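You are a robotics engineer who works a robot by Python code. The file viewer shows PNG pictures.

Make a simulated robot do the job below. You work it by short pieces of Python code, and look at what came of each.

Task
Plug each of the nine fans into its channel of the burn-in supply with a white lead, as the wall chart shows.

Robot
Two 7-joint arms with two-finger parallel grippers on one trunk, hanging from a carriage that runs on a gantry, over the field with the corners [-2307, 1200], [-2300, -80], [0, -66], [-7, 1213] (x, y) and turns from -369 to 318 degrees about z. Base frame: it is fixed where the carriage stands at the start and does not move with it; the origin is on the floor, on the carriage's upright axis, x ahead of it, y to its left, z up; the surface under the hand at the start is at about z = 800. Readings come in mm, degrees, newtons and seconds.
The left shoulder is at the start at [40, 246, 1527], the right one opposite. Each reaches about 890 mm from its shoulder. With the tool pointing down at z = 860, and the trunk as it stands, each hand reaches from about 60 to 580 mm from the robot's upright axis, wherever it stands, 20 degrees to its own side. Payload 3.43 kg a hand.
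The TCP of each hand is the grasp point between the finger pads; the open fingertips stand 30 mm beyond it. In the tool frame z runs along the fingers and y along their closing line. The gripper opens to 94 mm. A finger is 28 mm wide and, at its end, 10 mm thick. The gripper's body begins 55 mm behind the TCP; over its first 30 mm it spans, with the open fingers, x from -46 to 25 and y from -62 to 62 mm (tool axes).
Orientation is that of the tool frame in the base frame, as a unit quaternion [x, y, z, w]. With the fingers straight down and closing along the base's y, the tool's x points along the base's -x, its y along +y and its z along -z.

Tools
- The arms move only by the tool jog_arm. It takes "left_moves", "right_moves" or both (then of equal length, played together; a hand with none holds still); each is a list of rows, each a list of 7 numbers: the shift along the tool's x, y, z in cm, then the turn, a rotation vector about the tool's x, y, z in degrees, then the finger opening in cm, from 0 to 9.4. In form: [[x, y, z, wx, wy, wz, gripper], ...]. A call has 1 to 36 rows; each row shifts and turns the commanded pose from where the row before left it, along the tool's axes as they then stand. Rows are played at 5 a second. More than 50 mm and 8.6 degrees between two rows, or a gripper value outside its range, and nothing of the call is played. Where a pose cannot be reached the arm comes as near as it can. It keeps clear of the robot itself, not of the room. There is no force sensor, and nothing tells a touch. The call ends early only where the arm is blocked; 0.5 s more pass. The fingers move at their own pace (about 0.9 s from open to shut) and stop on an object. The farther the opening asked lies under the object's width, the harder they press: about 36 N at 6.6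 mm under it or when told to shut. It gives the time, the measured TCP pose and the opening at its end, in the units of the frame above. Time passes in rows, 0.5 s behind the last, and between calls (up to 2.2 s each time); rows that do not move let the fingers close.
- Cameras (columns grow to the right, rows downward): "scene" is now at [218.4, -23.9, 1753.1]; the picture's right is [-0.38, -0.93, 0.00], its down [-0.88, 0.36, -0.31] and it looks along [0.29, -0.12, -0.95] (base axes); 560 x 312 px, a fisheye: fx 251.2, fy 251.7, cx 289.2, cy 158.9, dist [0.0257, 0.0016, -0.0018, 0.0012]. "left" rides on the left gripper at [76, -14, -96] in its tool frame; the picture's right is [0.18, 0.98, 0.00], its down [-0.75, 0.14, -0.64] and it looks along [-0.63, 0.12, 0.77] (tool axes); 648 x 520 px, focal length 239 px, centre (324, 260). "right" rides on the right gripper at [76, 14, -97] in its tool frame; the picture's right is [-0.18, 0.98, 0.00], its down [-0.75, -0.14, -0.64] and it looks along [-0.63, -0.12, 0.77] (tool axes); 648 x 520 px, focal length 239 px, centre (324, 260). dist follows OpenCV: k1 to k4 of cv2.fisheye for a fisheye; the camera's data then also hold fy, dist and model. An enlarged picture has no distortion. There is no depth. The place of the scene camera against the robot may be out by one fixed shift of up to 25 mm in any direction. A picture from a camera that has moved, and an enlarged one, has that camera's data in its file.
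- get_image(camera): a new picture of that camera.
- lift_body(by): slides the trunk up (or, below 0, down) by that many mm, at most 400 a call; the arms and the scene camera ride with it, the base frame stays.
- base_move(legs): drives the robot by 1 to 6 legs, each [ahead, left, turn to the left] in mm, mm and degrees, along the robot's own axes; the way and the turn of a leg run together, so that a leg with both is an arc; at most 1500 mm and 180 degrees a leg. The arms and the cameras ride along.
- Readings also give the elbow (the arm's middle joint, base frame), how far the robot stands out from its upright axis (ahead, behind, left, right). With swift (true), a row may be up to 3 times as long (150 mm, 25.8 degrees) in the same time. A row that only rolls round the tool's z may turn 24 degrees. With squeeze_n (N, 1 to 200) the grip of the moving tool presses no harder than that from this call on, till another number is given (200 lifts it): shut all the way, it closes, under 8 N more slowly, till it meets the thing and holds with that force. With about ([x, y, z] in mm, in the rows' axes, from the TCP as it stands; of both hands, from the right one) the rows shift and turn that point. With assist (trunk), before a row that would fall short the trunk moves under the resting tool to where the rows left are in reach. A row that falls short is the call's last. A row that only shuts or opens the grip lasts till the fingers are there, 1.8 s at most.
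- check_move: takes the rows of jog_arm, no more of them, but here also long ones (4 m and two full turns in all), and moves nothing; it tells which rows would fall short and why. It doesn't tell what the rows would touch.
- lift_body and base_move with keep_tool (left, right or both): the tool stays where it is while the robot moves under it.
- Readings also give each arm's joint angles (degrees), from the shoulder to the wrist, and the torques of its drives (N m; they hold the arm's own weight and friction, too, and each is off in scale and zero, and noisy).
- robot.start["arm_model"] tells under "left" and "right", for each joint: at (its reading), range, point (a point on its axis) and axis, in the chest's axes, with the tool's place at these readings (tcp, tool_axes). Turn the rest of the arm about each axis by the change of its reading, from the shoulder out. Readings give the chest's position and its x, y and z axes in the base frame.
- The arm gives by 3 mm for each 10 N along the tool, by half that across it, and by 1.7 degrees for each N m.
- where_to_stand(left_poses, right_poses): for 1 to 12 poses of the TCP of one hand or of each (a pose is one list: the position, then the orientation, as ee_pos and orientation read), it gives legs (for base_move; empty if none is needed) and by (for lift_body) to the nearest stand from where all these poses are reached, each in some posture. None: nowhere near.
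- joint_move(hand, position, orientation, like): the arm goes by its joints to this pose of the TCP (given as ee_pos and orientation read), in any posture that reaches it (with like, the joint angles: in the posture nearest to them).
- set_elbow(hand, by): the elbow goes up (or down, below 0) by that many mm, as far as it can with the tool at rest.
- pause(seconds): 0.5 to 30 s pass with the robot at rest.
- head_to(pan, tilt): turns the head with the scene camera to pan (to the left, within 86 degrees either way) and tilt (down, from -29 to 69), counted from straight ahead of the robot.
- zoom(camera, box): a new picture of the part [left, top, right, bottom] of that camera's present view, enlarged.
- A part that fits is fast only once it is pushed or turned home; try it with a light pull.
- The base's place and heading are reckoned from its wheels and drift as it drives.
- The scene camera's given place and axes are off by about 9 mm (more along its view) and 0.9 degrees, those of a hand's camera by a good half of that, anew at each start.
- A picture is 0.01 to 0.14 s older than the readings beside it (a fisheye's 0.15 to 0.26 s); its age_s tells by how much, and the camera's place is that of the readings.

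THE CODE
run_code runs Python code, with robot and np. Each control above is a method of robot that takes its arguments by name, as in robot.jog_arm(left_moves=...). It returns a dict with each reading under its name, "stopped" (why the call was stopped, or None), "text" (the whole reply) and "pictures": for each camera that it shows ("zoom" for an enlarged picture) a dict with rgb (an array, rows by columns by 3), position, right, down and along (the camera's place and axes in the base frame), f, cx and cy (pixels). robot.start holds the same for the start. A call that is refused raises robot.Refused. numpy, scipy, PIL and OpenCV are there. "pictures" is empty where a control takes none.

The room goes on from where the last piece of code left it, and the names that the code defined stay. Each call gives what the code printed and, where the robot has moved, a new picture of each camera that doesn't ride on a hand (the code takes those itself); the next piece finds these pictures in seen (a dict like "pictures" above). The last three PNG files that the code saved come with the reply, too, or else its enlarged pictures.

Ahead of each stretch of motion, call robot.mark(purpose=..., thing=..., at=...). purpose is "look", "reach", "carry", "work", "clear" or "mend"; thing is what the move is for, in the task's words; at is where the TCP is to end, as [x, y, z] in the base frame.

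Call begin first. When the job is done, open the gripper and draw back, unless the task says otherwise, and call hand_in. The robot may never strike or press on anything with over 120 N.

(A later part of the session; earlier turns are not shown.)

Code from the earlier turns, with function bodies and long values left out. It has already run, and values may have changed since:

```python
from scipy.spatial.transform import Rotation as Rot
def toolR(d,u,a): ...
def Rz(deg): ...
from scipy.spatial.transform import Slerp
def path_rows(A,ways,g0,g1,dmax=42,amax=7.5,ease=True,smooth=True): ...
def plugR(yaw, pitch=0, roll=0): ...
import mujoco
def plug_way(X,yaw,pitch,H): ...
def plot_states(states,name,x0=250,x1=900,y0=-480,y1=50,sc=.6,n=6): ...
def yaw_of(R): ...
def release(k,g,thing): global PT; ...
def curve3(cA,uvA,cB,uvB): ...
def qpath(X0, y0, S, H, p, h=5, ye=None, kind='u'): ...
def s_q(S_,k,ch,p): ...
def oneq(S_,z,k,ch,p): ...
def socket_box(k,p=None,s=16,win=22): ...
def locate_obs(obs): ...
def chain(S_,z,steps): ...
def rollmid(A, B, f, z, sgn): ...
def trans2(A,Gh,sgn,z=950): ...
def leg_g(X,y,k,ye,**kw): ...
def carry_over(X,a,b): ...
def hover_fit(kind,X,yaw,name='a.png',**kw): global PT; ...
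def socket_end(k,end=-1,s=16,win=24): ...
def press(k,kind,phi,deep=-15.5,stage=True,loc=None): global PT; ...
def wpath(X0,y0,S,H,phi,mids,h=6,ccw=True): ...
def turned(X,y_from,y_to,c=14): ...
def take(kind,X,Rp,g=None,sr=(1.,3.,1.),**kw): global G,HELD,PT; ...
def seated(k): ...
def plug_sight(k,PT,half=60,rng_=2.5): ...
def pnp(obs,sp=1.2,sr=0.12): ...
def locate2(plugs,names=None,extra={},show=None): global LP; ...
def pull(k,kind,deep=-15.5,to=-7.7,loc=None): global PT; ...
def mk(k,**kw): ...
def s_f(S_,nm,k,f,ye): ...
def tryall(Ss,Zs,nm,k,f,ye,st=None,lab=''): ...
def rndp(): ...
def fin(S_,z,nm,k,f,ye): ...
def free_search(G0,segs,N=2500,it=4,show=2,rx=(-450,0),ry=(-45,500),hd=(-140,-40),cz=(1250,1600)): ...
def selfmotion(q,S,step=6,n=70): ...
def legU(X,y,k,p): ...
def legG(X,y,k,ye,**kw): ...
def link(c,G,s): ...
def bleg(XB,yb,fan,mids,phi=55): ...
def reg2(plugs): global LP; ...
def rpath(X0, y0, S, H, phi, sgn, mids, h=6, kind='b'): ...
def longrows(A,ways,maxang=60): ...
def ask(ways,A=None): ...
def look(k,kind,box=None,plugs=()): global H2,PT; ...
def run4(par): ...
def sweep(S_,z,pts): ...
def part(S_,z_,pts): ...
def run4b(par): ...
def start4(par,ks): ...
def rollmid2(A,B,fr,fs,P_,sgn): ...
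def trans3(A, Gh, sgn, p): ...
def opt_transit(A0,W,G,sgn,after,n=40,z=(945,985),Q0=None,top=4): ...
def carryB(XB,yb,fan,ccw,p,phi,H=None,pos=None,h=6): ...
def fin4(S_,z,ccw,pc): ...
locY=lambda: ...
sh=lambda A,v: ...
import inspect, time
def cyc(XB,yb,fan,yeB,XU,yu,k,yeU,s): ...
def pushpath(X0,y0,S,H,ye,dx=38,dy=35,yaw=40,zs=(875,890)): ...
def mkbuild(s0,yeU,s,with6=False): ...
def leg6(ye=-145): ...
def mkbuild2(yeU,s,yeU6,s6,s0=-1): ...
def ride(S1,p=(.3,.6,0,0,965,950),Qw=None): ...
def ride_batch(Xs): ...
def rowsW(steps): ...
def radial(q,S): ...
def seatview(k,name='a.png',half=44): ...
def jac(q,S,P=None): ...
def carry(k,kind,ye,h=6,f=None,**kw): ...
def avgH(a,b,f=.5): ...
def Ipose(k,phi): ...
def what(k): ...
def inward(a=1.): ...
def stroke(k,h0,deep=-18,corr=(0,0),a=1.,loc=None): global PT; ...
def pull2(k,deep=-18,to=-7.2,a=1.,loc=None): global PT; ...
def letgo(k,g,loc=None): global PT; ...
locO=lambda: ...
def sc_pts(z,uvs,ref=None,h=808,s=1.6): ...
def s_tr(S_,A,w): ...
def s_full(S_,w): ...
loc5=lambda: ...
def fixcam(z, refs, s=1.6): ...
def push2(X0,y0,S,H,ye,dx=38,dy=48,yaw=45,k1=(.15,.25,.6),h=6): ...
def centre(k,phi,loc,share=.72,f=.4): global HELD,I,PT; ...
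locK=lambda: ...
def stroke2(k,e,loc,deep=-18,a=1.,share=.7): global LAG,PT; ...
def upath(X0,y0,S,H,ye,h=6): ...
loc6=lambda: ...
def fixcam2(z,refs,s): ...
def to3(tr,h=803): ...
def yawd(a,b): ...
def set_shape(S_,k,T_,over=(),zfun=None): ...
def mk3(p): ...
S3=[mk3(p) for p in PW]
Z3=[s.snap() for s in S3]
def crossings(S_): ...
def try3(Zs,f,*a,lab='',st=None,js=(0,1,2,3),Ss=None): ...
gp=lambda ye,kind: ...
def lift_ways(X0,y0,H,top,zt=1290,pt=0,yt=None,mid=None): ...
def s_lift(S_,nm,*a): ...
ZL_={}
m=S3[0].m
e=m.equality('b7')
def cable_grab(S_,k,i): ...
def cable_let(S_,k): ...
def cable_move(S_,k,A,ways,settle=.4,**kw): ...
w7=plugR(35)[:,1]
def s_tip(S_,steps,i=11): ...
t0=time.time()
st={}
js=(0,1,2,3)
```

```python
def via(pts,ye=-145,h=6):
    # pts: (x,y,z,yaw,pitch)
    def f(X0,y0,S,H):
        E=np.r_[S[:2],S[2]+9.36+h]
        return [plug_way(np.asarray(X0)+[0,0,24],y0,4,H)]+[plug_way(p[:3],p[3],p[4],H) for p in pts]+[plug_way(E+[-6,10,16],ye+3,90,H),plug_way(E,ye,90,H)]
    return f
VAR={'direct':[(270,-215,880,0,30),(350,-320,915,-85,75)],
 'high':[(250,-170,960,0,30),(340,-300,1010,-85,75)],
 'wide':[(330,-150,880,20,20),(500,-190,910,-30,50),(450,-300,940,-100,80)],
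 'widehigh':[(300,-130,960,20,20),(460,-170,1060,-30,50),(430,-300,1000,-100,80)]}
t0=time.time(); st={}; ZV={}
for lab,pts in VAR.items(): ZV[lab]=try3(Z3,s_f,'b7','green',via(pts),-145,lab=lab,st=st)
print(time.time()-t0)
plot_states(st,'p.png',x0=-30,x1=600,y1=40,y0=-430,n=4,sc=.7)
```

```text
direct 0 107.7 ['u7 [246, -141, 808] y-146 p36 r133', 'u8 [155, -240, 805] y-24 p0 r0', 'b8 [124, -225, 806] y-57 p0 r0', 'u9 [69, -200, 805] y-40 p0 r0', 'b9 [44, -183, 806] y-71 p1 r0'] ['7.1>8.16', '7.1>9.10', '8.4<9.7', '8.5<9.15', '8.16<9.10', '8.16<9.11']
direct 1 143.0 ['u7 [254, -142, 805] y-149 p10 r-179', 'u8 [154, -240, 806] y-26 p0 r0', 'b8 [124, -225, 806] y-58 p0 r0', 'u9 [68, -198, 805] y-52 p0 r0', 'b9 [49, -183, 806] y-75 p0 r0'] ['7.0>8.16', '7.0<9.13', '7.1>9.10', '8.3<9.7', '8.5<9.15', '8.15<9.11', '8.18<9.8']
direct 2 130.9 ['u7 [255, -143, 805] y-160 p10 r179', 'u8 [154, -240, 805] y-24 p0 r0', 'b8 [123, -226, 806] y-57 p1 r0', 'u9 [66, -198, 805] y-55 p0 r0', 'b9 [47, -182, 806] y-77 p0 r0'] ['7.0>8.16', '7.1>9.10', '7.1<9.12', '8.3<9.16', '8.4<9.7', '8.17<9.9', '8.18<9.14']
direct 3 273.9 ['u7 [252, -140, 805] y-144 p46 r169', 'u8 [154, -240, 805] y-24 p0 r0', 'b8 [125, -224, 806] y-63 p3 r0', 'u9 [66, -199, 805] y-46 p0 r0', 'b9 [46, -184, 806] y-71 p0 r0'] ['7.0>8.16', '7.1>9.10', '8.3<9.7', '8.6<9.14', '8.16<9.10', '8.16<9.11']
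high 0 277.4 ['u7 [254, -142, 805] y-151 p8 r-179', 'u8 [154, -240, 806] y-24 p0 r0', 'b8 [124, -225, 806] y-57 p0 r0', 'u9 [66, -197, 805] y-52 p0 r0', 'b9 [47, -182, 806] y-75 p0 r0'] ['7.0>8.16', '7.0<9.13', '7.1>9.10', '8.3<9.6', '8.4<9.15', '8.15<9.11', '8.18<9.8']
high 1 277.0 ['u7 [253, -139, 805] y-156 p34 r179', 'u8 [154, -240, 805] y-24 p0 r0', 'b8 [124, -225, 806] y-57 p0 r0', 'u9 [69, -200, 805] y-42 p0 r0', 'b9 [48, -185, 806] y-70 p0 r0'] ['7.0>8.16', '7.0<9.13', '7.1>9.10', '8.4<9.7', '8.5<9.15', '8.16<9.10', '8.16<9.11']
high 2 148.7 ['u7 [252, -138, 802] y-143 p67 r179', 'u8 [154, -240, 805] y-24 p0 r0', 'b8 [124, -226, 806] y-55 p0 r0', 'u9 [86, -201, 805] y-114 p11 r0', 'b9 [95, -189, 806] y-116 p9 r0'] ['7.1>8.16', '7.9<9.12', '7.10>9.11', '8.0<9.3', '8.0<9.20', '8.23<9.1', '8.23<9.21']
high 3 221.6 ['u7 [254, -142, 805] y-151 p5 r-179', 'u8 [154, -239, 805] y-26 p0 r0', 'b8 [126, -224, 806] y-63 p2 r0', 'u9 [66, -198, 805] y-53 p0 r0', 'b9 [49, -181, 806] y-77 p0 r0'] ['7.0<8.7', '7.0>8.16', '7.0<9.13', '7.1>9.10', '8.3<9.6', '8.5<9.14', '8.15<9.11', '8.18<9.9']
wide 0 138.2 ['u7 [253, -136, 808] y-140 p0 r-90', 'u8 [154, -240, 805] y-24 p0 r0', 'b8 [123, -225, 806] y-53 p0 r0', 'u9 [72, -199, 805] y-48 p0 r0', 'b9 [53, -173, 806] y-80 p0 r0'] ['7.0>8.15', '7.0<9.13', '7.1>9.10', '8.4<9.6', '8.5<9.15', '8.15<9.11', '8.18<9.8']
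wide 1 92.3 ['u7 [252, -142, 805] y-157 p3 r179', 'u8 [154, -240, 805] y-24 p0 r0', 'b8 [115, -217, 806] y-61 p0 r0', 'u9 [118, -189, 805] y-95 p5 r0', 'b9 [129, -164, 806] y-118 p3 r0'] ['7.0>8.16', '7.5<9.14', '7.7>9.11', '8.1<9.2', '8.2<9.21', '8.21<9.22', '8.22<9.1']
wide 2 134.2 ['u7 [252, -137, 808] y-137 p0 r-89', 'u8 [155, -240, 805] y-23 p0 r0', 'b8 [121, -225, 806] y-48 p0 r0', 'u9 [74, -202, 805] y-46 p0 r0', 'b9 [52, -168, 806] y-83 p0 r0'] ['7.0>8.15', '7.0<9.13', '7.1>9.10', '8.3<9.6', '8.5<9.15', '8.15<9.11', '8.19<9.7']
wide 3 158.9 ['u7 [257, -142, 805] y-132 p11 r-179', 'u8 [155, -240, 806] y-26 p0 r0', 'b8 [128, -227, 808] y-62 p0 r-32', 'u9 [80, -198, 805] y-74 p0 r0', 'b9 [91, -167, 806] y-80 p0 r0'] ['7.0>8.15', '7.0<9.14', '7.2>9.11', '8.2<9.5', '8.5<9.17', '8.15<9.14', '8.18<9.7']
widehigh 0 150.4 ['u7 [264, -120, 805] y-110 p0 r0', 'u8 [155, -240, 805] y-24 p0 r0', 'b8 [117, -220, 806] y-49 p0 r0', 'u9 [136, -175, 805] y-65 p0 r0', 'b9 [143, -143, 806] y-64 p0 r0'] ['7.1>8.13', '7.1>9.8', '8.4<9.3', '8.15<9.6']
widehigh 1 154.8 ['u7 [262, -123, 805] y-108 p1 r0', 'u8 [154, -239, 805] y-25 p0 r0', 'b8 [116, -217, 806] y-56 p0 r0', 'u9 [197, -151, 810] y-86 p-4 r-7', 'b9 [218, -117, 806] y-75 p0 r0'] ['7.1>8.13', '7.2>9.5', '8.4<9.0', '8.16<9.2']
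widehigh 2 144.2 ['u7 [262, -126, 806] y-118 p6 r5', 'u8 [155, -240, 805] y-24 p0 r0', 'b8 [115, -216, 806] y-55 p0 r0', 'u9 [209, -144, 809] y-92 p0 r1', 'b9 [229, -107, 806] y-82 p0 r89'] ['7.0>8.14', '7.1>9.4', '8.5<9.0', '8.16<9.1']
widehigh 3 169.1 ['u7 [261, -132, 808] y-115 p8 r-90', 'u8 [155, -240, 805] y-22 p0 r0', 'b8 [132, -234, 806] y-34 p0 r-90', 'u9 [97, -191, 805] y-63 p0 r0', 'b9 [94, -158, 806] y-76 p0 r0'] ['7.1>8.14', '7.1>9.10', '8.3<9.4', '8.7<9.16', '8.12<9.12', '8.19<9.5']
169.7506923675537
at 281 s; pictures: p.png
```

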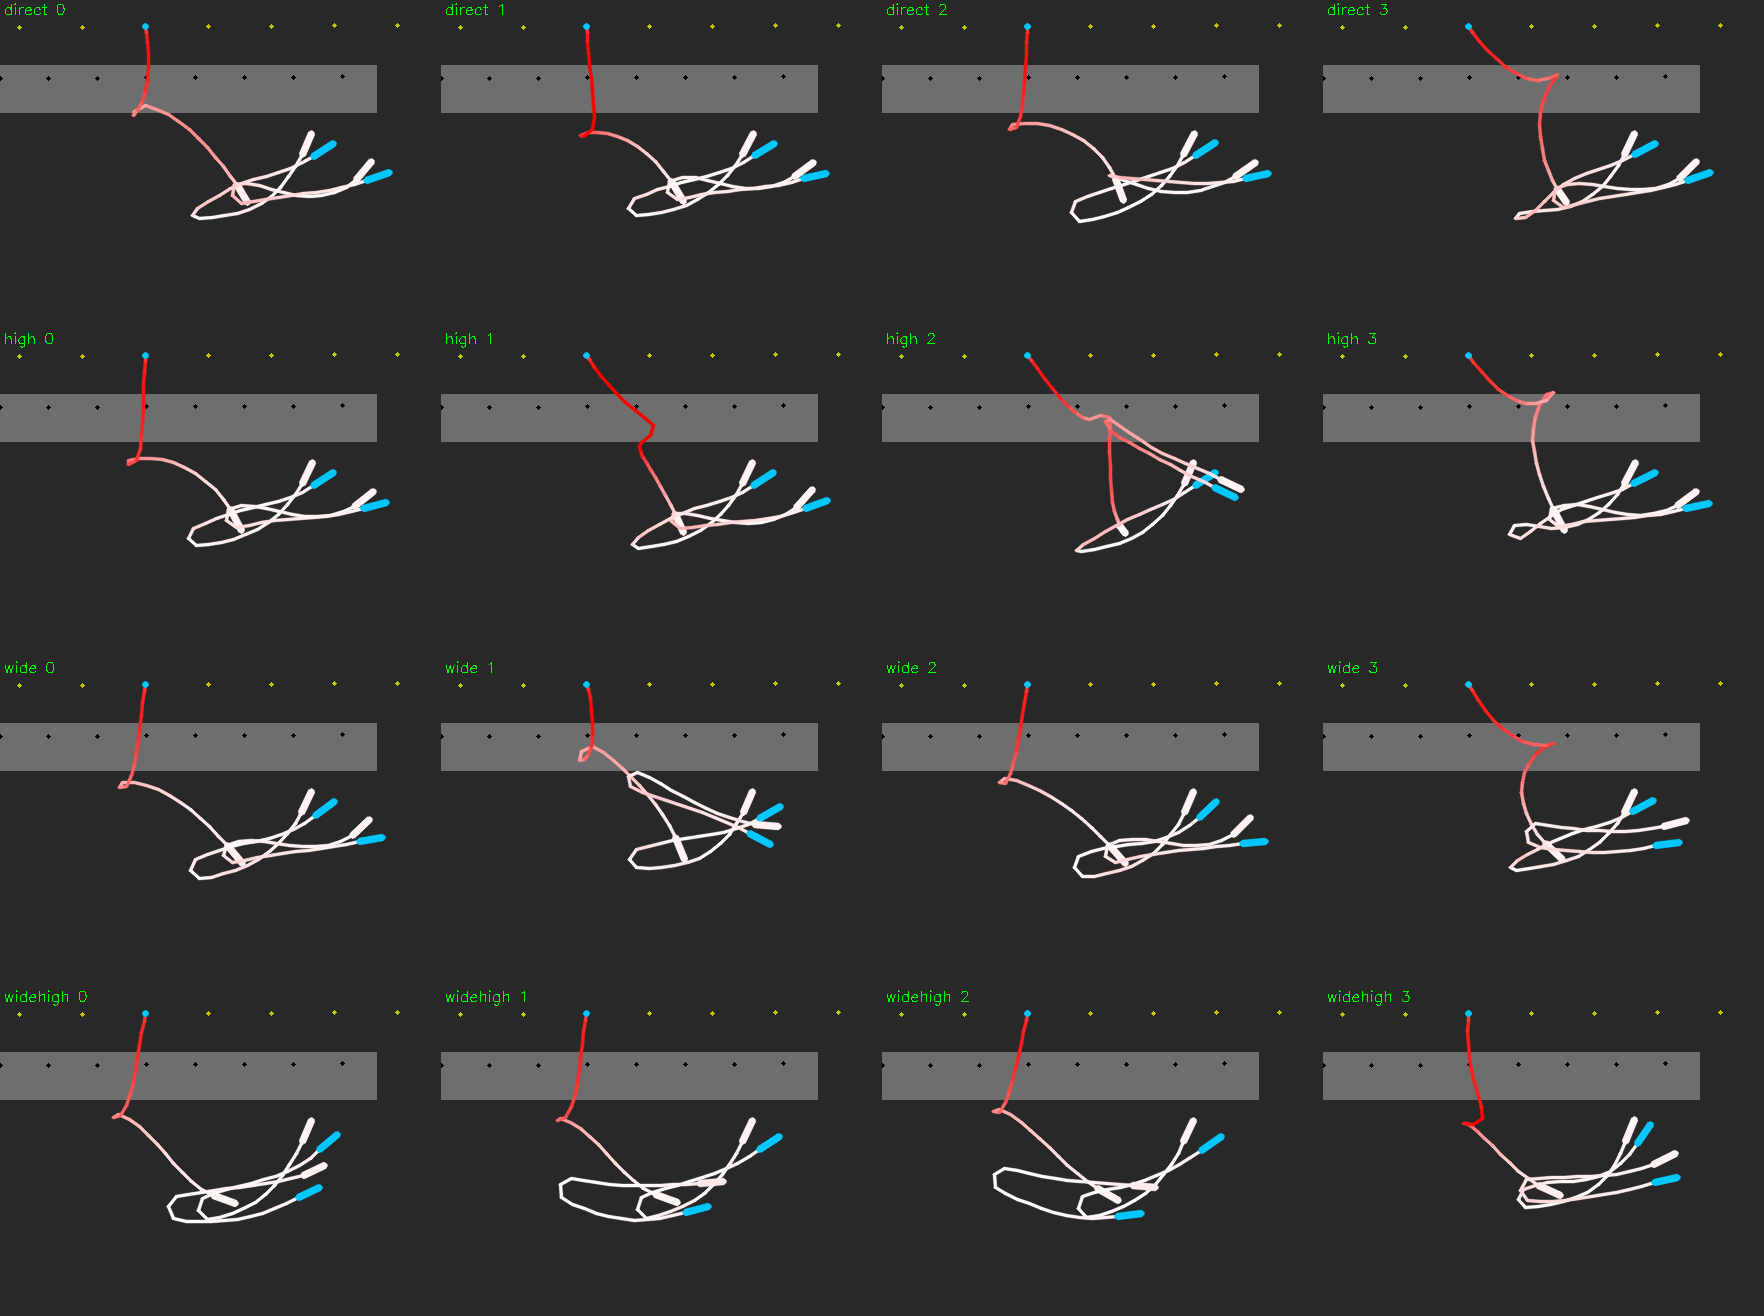

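```python
t0=time.time(); st={}
Q1=try3(Z3,s_f,'u7','u7',gp(-90,'u'),-90,lab='U7',st=st)
Q2=try3(Q1,s_f,'u8','u8',gp(-90,'u'),-90,lab='U8',st=st)
Q3=try3(Q2,s_f,'u9','u9',gp(-90,'u'),-90,lab='U9',st=st)
print(time.time()-t0)
plot_states(st,'p.png',x0=-60,x1=480,y1=50,y0=-430,n=4,sc=.8)
```

```text
U7 0 138.5 ['b7 [221, -153, 806] y76 p2 r0', 'u8 [155, -240, 805] y-22 p0 r0', 'b8 [122, -226, 806] y-26 p0 r0', 'u9 [78, -203, 805] y-12 p0 r0', 'b9 [40, -185, 806] y-48 p0 r0'] ['7.15>8.7', '7.16<8.16', '7.21>8.19', '7.23>8.4', '7.17<9.8', '7.19>9.6', '8.13>9.11', '8.16>9.9']
U7 1 138.6 ['b7 [221, -155, 806] y65 p1 r0', 'u8 [155, -240, 805] y-21 p0 r0', 'b8 [121, -225, 806] y-29 p0 r0', 'u9 [78, -203, 805] y-12 p0 r0', 'b9 [43, -186, 806] y-52 p0 r0'] ['7.15>8.7', '7.16<8.15', '7.22>8.19', '7.23>8.4', '7.16<9.9', '7.20>9.6', '8.14>9.10', '8.14>9.11']
U7 2 138.6 ['b7 [220, -151, 806] y77 p1 r0', 'u8 [155, -240, 805] y-21 p0 r0', 'b8 [124, -228, 806] y-19 p0 r0', 'u9 [78, -203, 805] y-12 p0 r0', 'b9 [42, -186, 806] y-52 p0 r0'] ['7.12<8.13', '7.14>8.8', '7.22>8.19', '7.23>8.4', '7.16<9.9', '7.18>9.15', '7.19>9.17', '7.20>9.6']
U7 3 138.6 ['b7 [216, -164, 806] y64 p1 r90', 'u8 [155, -240, 805] y-22 p0 r0', 'b8 [122, -226, 806] y-27 p0 r0', 'u9 [78, -203, 805] y-12 p0 r0', 'b9 [40, -185, 806] y-47 p0 r0'] ['7.15>8.7', '7.17<8.16', '7.22>8.19', '7.23>8.4', '7.17<9.8', '7.20>9.6', '8.14>9.10', '8.14>9.11']
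U8 0 100.8 ['b7 [228, -253, 800] y61 p87 r86', 'b8 [118, -227, 803] y-59 p55 r0', 'u9 [76, -205, 805] y-31 p0 r0', 'b9 [37, -173, 806] y-78 p0 r0'] ['7.13>8.12', '7.14<8.14', '7.16>8.15', '7.20>8.6', '7.13<9.11', '7.15>9.10', '8.13>9.12', '8.14>9.10']
U8 1 66.8 ['b7 [225, -236, 801] y176 p77 r179', 'b8 [119, -245, 805] y-104 p24 r-179', 'u9 [75, -205, 805] y-30 p2 r0', 'b9 [42, -180, 806] y-70 p0 r0'] ['7.14>8.11', '7.15<8.13', '7.18>8.7', '7.18>8.16', '7.15<9.12', '7.16>9.10', '8.13>9.12', '8.14>9.10']
U8 2 77.7 ['b7 [196, -220, 804] y-132 p53 r89', 'b8 [116, -233, 805] y-107 p28 r-90', 'u9 [71, -205, 805] y-66 p0 r0', 'b9 [52, -176, 806] y-94 p4 r0'] ['7.16<8.13', '7.17>8.9', '7.18>8.9', '7.19>8.16', '7.20<8.6', '7.22<8.18', '7.17<9.11', '7.18>9.10', '8.9<9.10', '8.9<9.11']
U8 3 72.8 ['b7 [233, -268, 805] y6 p40 r12', 'b8 [120, -227, 806] y-27 p0 r0', 'u9 [70, -204, 805] y-73 p0 r0', 'b9 [38, -178, 806] y-72 p0 r0'] ['7.13>8.12', '7.15<8.14', '7.17>8.16', '7.21>8.8', '7.16<9.9', '7.19>9.7', '8.15<9.8', '8.22<9.3']
U9 0 99 ['b7 [226, -257, 802] y154 p69 r-179', 'b8 [122, -236, 806] y-106 p18 r-90', 'b9 [37, -171, 806] y-85 p0 r0'] ['7.12>8.11', '7.14<8.13', '7.17>8.6', '7.17>8.18', '7.13<9.12', '7.15>9.10', '8.13>9.12', '8.14>9.10', '8.22<9.6']
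U9 1 99 ['b7 [225, -237, 802] y178 p73 r-179', 'b8 [118, -246, 806] y-98 p21 r-179', 'b9 [49, -180, 806] y-92 p10 r-89'] ['7.14>8.11', '7.15<8.13', '7.17>8.15', '7.18>8.7', '7.15<9.12', '7.17>9.10', '8.13>9.11', '8.14>9.10', '8.21<9.6']
U9 2 100.4 ['b7 [198, -223, 804] y-143 p45 r89', 'b8 [117, -234, 806] y-107 p15 r-90', 'b9 [67, -178, 806] y-100 p2 r0'] ['7.15<8.13', '7.16>8.9', '7.17>8.8', '7.17>8.15', '7.20<8.6', '7.22<8.18', '7.17<9.12', '7.18>9.10', '7.21<9.8', '8.7<9.10', '8.8<9.12', '8.15<9.11']
U9 3 110.5 ['b7 [234, -269, 800] y96 p89 r103', 'b8 [122, -237, 806] y-107 p11 r-90', 'b9 [38, -178, 806] y-99 p0 r0'] ['7.13>8.12', '7.14<8.13', '7.19>8.6', '7.19>8.17', '7.16<9.12', '7.18>9.10', '8.16<9.10', '8.16<9.11', '8.20<9.7']
145.7120714187622
at 281 s; pictures: p.png
```

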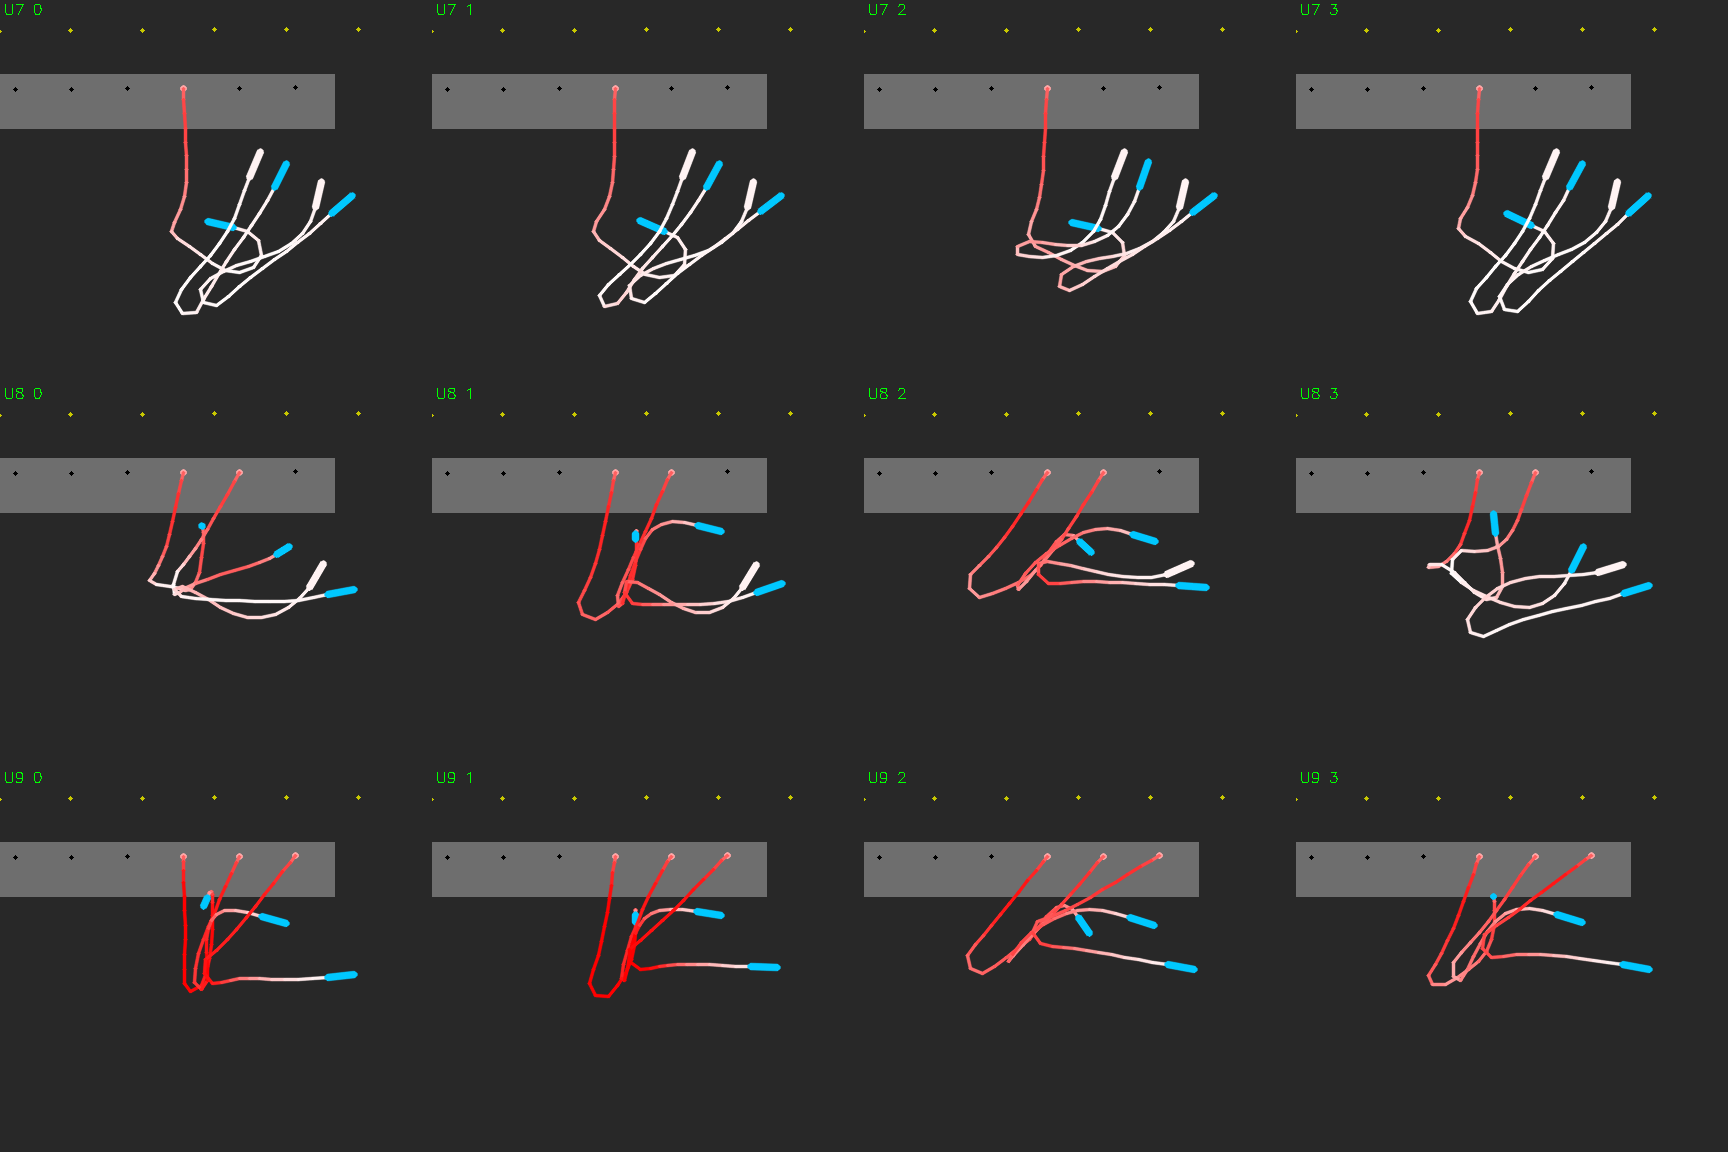

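```python
def hop_ways(X0,y0,H,X1,y1,hz=38,bow=(0,0),drop=2.5):
    X0=np.asarray(X0,float); X1=np.r_[X1[:2],X0[2]+drop]; M=(X0+X1)/2+[*bow,0]
    return [plug_way(X0+(X1-X0)*.05+[0,0,20],y0+(y1-y0)*.05,0,H),plug_way(np.r_[M[:2],X0[2]+hz],(y0+y1)/2,0,H),plug_way(X1+(X0-X1)*.05+[0,0,20],y0+(y1-y0)*.95,0,H),plug_way(X1,y1,0,H)]
def s_hop(S_,nm,X1,y1,kw={}):
    S_.take(nm); X0,R0=S_.plug(nm); S_.move(hop_ways(X0,yaw_of(R0),S_.H,X1,y1,**kw),settle=.2); S_.let(gap=19); S_.wait(.2); S_.move([(S_.A[0]+[0,0,120],S_.A[1])],settle=.4); return ''
t0=time.time(); st={}
H1=try3(Z3,s_hop,'b7',(70,-155),-10,lab='H1',st=st)
H2a=try3(H1,s_hop,'b8',(325,-205),35,lab='H2 B8',st=st)
H2b=try3(H1,s_hop,'u7',(165,-160),-15,lab='H2 U7',st=st)
print(time.time()-t0)
plot_states(st,'p.png',x0=-60,x1=480,y1=90,y0=-330,n=4,sc=.8)
```

```text
H1 0  ['u7 [249, -134, 805] y33 p0 r0', 'b7 [70, -155, 806] y-8 p0 r0', 'u8 [155, -240, 805] y-23 p0 r0', 'b8 [123, -227, 806] y-23 p0 r0', 'u9 [79, -203, 805] y-10 p0 r0', 'b9 [45, -191, 806] y-14 p0 r0'] ['7.2>8.8', '7.4<8.14', '7.15<9.12']
H1 1  ['u7 [249, -134, 805] y33 p0 r0', 'b7 [70, -155, 806] y-9 p0 r0', 'u8 [155, -240, 805] y-23 p0 r0', 'b8 [123, -227, 806] y-23 p0 r0', 'u9 [79, -203, 805] y-10 p0 r0', 'b9 [45, -191, 806] y-14 p0 r0'] ['7.2>8.8', '7.4<8.14', '7.15<9.12']
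H1 2  ['u7 [249, -134, 805] y33 p0 r0', 'b7 [70, -155, 806] y-10 p0 r0', 'u8 [155, -240, 805] y-23 p0 r0', 'b8 [123, -227, 806] y-23 p0 r0', 'u9 [79, -203, 805] y-10 p0 r0', 'b9 [45, -191, 806] y-14 p0 r0'] ['7.2>8.8', '7.4<8.14', '7.14<9.12']
H1 3  ['u7 [249, -134, 805] y33 p0 r0', 'b7 [70, -155, 806] y-8 p0 r0', 'u8 [155, -240, 805] y-23 p0 r0', 'b8 [124, -227, 806] y-23 p0 r0', 'u9 [79, -203, 805] y-10 p0 r0', 'b9 [45, -191, 806] y-14 p0 r0'] ['7.2>8.8', '7.4<8.14', '7.15<9.12']
H2 B8 0  ['u7 [249, -133, 805] y34 p0 r0', 'b7 [70, -155, 806] y-8 p0 r0', 'u8 [155, -240, 805] y-23 p0 r0', 'b8 [326, -205, 806] y39 p0 r0', 'u9 [79, -203, 805] y-10 p0 r0', 'b9 [45, -191, 806] y-13 p0 r0'] ['7.2>8.8', '7.15<9.12']
H2 B8 1  ['u7 [249, -134, 805] y34 p0 r0', 'b7 [70, -155, 806] y-9 p0 r0', 'u8 [155, -240, 805] y-23 p0 r0', 'b8 [326, -205, 806] y39 p0 r0', 'u9 [79, -203, 805] y-10 p0 r0', 'b9 [45, -191, 806] y-14 p0 r0'] ['7.2>8.8', '7.2<8.15', '7.3<8.14', '7.14<9.12']
H2 B8 2  ['u7 [249, -134, 805] y34 p0 r0', 'b7 [70, -155, 806] y-11 p0 r0', 'u8 [155, -240, 805] y-22 p0 r0', 'b8 [326, -205, 806] y40 p0 r0', 'u9 [79, -203, 805] y-10 p0 r0', 'b9 [45, -191, 806] y-13 p0 r0'] ['7.2>8.8', '7.3<8.14', '7.3<8.15', '7.14<9.12']
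H2 B8 3  ['u7 [249, -133, 805] y34 p0 r0', 'b7 [70, -155, 806] y-8 p0 r0', 'u8 [155, -240, 805] y-23 p0 r0', 'b8 [325, -205, 806] y40 p0 r0', 'u9 [79, -203, 805] y-10 p0 r0', 'b9 [45, -191, 806] y-13 p0 r0'] ['7.2>8.8', '7.15<9.12']
H2 U7 0  ['u7 [166, -161, 805] y-12 p0 r0', 'b7 [70, -155, 806] y-8 p0 r0', 'u8 [155, -240, 805] y-22 p0 r0', 'b8 [124, -227, 806] y-22 p0 r0', 'u9 [79, -203, 805] y-10 p0 r0', 'b9 [45, -191, 806] y-13 p0 r0'] ['7.4<8.15', '7.14<9.12']
H2 U7 1  ['u7 [166, -161, 805] y-12 p0 r0', 'b7 [70, -155, 806] y-9 p0 r0', 'u8 [155, -240, 805] y-22 p0 r0', 'b8 [124, -227, 806] y-22 p0 r0', 'u9 [79, -203, 805] y-10 p0 r0', 'b9 [45, -191, 806] y-14 p0 r0'] ['7.5<8.15', '7.14<9.12']
H2 U7 2  ['u7 [166, -161, 805] y-12 p0 r0', 'b7 [70, -155, 806] y-11 p0 r0', 'u8 [155, -240, 805] y-22 p0 r0', 'b8 [124, -227, 806] y-22 p0 r0', 'u9 [79, -203, 805] y-10 p0 r0', 'b9 [45, -191, 806] y-13 p0 r0'] ['7.5<8.14', '7.14<9.12']
H2 U7 3  ['u7 [166, -161, 805] y-12 p0 r0', 'b7 [70, -156, 806] y-8 p0 r0', 'u8 [155, -240, 805] y-22 p0 r0', 'b8 [124, -227, 806] y-21 p0 r0', 'u9 [79, -203, 805] y-10 p0 r0', 'b9 [45, -191, 806] y-13 p0 r0'] ['7.5<8.15', '7.15<9.12']
53.029637575149536
at 281 s; pictures: p.png
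```

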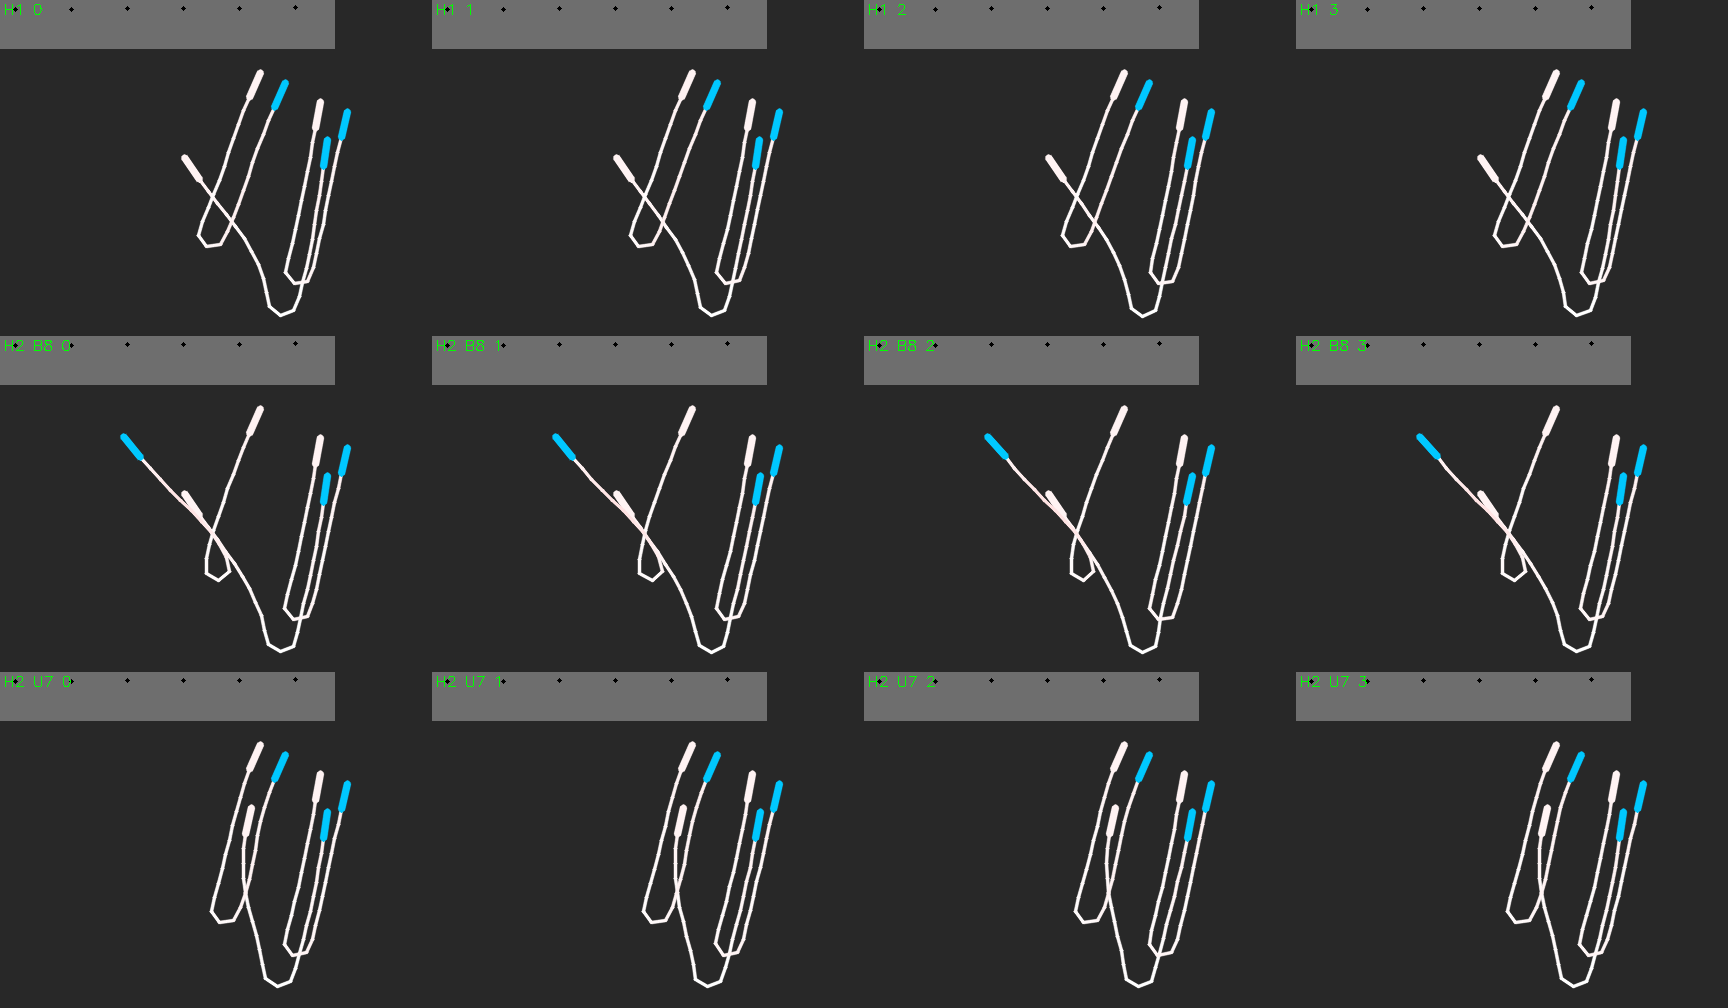

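```python
t0=time.time(); st={}
A1=try3(H2b,s_f,'u8','u7',gp(-90,'u'),-90,lab='U8>u7 cw',st=st)
A2=try3(H2b,s_f,'u8','u7',gp(270,'u'),270,lab='U8>u7 ccw',st=st)
A3=try3(H2b,s_f,'b8','green',gp(-145,'b'),-145,lab='B8>green cw',st=st)
A4=try3(H2b,s_f,'b8','red',gp(-145,'b'),-145,lab='B8>red cw',st=st)
print(time.time()-t0)
plot_states(st,'p.png',x0=-60,x1=480,y1=90,y0=-420,n=4,sc=.75)
```

```text
U8>u7 cw 0 123.9 ['u7 [166, -161, 805] y-10 p0 r0', 'b7 [70, -155, 806] y-9 p0 r0', 'b8 [121, -226, 806] y-62 p0 r0', 'u9 [79, -203, 805] y-10 p0 r0', 'b9 [45, -191, 806] y-13 p0 r0'] ['7.14<9.12']
U8>u7 cw 1 127.0 ['u7 [166, -161, 805] y-10 p0 r0', 'b7 [70, -155, 806] y-10 p0 r0', 'b8 [123, -229, 806] y-66 p0 r0', 'u9 [79, -203, 805] y-10 p0 r0', 'b9 [45, -191, 806] y-14 p0 r0'] ['7.14<9.12']
U8>u7 cw 2 135.6 ['u7 [166, -161, 805] y-10 p0 r0', 'b7 [69, -155, 806] y-12 p0 r0', 'b8 [123, -227, 806] y-63 p0 r0', 'u9 [79, -203, 805] y-10 p0 r0', 'b9 [45, -191, 806] y-13 p0 r0'] ['7.14<9.11']
U8>u7 cw 3 101.2 ['u7 [166, -161, 805] y-9 p0 r0', 'b7 [70, -156, 806] y-9 p0 r0', 'b8 [122, -230, 806] y-67 p0 r0', 'u9 [79, -203, 805] y-10 p0 r0', 'b9 [45, -191, 806] y-13 p0 r0'] ['7.14<9.12']
U8>u7 ccw 0 159.5 ['u7 [166, -161, 805] y-8 p0 r0', 'b7 [70, -155, 806] y-10 p0 r0', 'b8 [120, -226, 805] y154 p35 r89', 'u9 [79, -203, 805] y-10 p0 r0', 'b9 [45, -191, 806] y-13 p0 r0'] ['7.14<9.12']
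U8>u7 ccw 1 185.2 ['u7 [166, -161, 805] y-8 p0 r0', 'b7 [70, -155, 806] y-11 p0 r0', 'b8 [112, -219, 806] y131 p0 r0', 'u9 [79, -203, 805] y-10 p0 r0', 'b9 [45, -191, 806] y-14 p0 r0'] ['7.14<9.12']
U8>u7 ccw 2 99 ['u7 [166, -161, 805] y-8 p0 r0', 'b7 [69, -155, 806] y-12 p0 r0', 'b8 [111, -229, 805] y153 p36 r90', 'u9 [79, -203, 805] y-10 p0 r0', 'b9 [45, -191, 806] y-13 p0 r0'] ['7.14<9.11']
U8>u7 ccw 3 61.3 ['u7 [166, -161, 805] y-8 p0 r0', 'b7 [70, -155, 806] y-10 p0 r0', 'b8 [125, -228, 806] y-35 p0 r0', 'u9 [79, -203, 805] y-10 p0 r0', 'b9 [45, -191, 806] y-13 p0 r0'] ['7.14<9.12']
B8>green cw 0 145.8 ['u7 [166, -161, 805] y-9 p0 r0', 'b7 [70, -155, 806] y-9 p0 r0', 'u8 [152, -233, 805] y-90 p0 r0', 'u9 [79, -203, 805] y-10 p0 r0', 'b9 [45, -191, 806] y-13 p0 r0'] ['7.14<9.12']
B8>green cw 1 139.4 ['u7 [166, -161, 805] y-9 p0 r0', 'b7 [70, -155, 806] y-11 p0 r0', 'u8 [155, -235, 805] y-92 p0 r0', 'u9 [79, -203, 805] y-10 p0 r0', 'b9 [45, -191, 806] y-14 p0 r0'] ['7.14<9.12']
B8>green cw 2 142.5 ['u7 [166, -161, 805] y-9 p0 r0', 'b7 [69, -155, 806] y-12 p0 r0', 'u8 [153, -234, 805] y-92 p0 r0', 'u9 [79, -203, 805] y-10 p0 r0', 'b9 [45, -191, 806] y-13 p0 r0'] ['7.14<9.11']
B8>green cw 3 141.7 ['u7 [166, -161, 805] y-9 p0 r0', 'b7 [70, -156, 806] y-9 p0 r0', 'u8 [155, -233, 805] y-98 p0 r0', 'u9 [79, -203, 805] y-10 p0 r0', 'b9 [45, -191, 806] y-13 p0 r0'] ['7.14<9.12']
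B8>red cw 0 145.8 ['u7 [166, -161, 805] y-9 p0 r0', 'b7 [70, -155, 806] y-9 p0 r0', 'u8 [152, -246, 803] y157 p52 r-179', 'u9 [79, -203, 805] y-10 p0 r0', 'b9 [45, -191, 806] y-13 p0 r0'] ['7.14<9.12']
B8>red cw 1 150.1 ['u7 [166, -161, 805] y-9 p0 r0', 'b7 [70, -155, 806] y-11 p0 r0', 'u8 [152, -246, 803] y158 p51 r-179', 'u9 [79, -203, 805] y-10 p0 r0', 'b9 [45, -191, 806] y-14 p0 r0'] ['7.14<9.12']
B8>red cw 2 149.6 ['u7 [166, -161, 805] y-9 p0 r0', 'b7 [69, -155, 806] y-12 p0 r0', 'u8 [152, -246, 803] y159 p52 r-179', 'u9 [79, -203, 805] y-10 p0 r0', 'b9 [45, -191, 806] y-13 p0 r0'] ['7.14<9.11']
B8>red cw 3 149.8 ['u7 [166, -161, 805] y-9 p0 r0', 'b7 [70, -156, 806] y-9 p0 r0', 'u8 [153, -246, 804] y157 p49 r179', 'u9 [79, -203, 805] y-10 p0 r0', 'b9 [45, -191, 806] y-13 p0 r0'] ['7.14<9.12']
102.8989028930664
at 281 s; pictures: p.png
```

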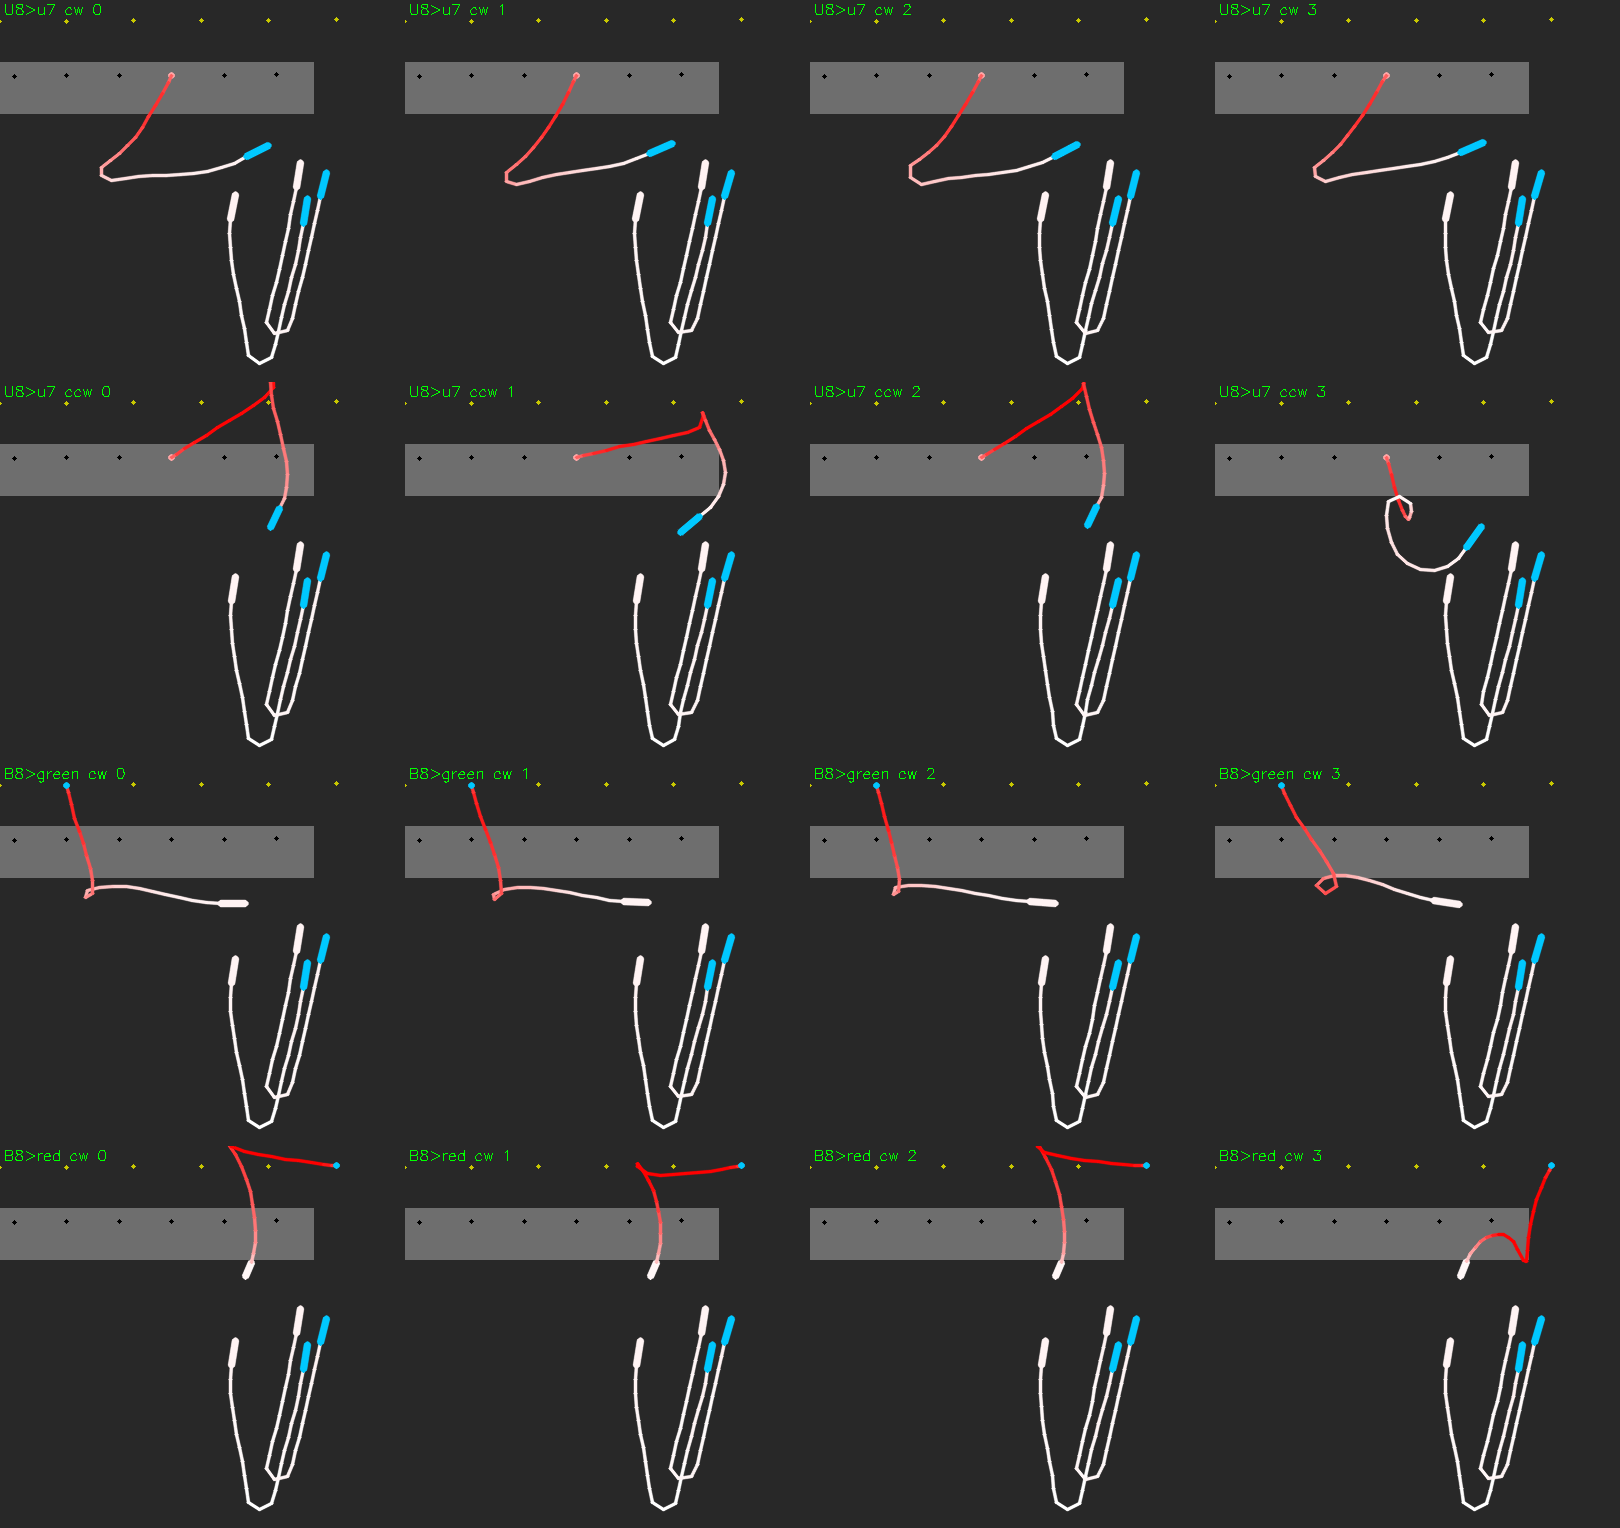

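```python
t0=time.time(); st={}
B1=try3(A1,s_f,'b8','green',gp(-145,'b'),-145,lab='B8>green',st=st)
B2=try3(B1,s_f,'u9','u8',gp(-90,'u'),-90,lab='U9>u8',st=st)
B3=try3(B2,s_f,'b9','red',gp(-145,'b'),-145,lab='B9>red',st=st)
B4=try3(B3,s_f,'u7','u9',gp(-90,'u'),-90,lab='U7>u9',st=st)
print(time.time()-t0)
plot_states(st,'p.png',x0=-60,x1=480,y1=90,y0=-460,n=4,sc=.7)
```

```text
B8>green 0 34.3 ['u7 [167, -161, 805] y-7 p0 r0', 'b7 [70, -155, 806] y-10 p0 r0', 'u9 [79, -203, 805] y-10 p0 r0', 'b9 [45, -191, 806] y-13 p0 r0'] ['7.14<9.12']
B8>green 1 35.8 ['u7 [166, -161, 805] y-8 p0 r0', 'b7 [69, -155, 806] y-12 p0 r0', 'u9 [79, -203, 805] y-10 p0 r0', 'b9 [45, -191, 806] y-14 p0 r0'] ['7.14<9.12']
B8>green 2 33.0 ['u7 [167, -161, 805] y-8 p0 r0', 'b7 [69, -155, 806] y-13 p0 r0', 'u9 [79, -203, 805] y-10 p0 r0', 'b9 [45, -191, 806] y-13 p0 r0'] ['7.14<9.11']
B8>green 3 39.0 ['u7 [167, -161, 805] y-7 p0 r0', 'b7 [70, -155, 806] y-10 p0 r0', 'u9 [79, -203, 805] y-10 p0 r0', 'b9 [45, -191, 806] y-13 p0 r0'] ['7.14<9.12']
U9>u8 0 146.5 ['u7 [167, -161, 805] y-6 p0 r0', 'b7 [69, -156, 806] y-13 p0 r0', 'b9 [45, -191, 806] y-17 p0 r0'] ['7.0<9.15', '7.22<9.20']
U9>u8 1 183.4 ['u7 [167, -161, 805] y-6 p0 r0', 'b7 [69, -155, 806] y-15 p0 r0', 'b9 [44, -191, 806] y-17 p0 r0'] ['7.1<9.15', '7.22<9.20']
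U9>u8 2 139.2 ['u7 [167, -161, 805] y-6 p0 r0', 'b7 [69, -155, 806] y-16 p0 r0', 'b9 [44, -191, 806] y-17 p0 r0'] ['7.1<9.14', '7.22<9.20']
U9>u8 3 177.6 ['u7 [167, -161, 805] y-5 p0 r0', 'b7 [70, -156, 806] y-14 p0 r0', 'b9 [44, -191, 806] y-17 p0 r0'] ['7.1<9.15', '7.22<9.20']
B9>red 0 99 ['u7 [167, -161, 805] y-4 p0 r0', 'b7 [69, -156, 806] y-14 p0 r0'] []
B9>red 1 99 ['u7 [167, -161, 805] y-4 p0 r0', 'b7 [69, -155, 806] y-16 p0 r0'] []
B9>red 2 99 ['u7 [167, -161, 805] y-4 p0 r0', 'b7 [69, -155, 806] y-16 p0 r0'] []
B9>red 3 99 ['u7 [167, -161, 805] y-3 p0 r0', 'b7 [70, -156, 806] y-15 p0 r0'] []
U7>u9 0 99 ['b7 [58, -148, 806] y-101 p0 r0'] []
U7>u9 1 99 ['b7 [64, -153, 806] y-106 p0 r0'] []
U7>u9 2 99 ['b7 [61, -150, 806] y-102 p0 r0'] []
U7>u9 3 99 ['b7 [57, -151, 806] y-104 p0 r0'] ['7.2<9.5']
78.54764556884766
at 281 s; pictures: p.png
```

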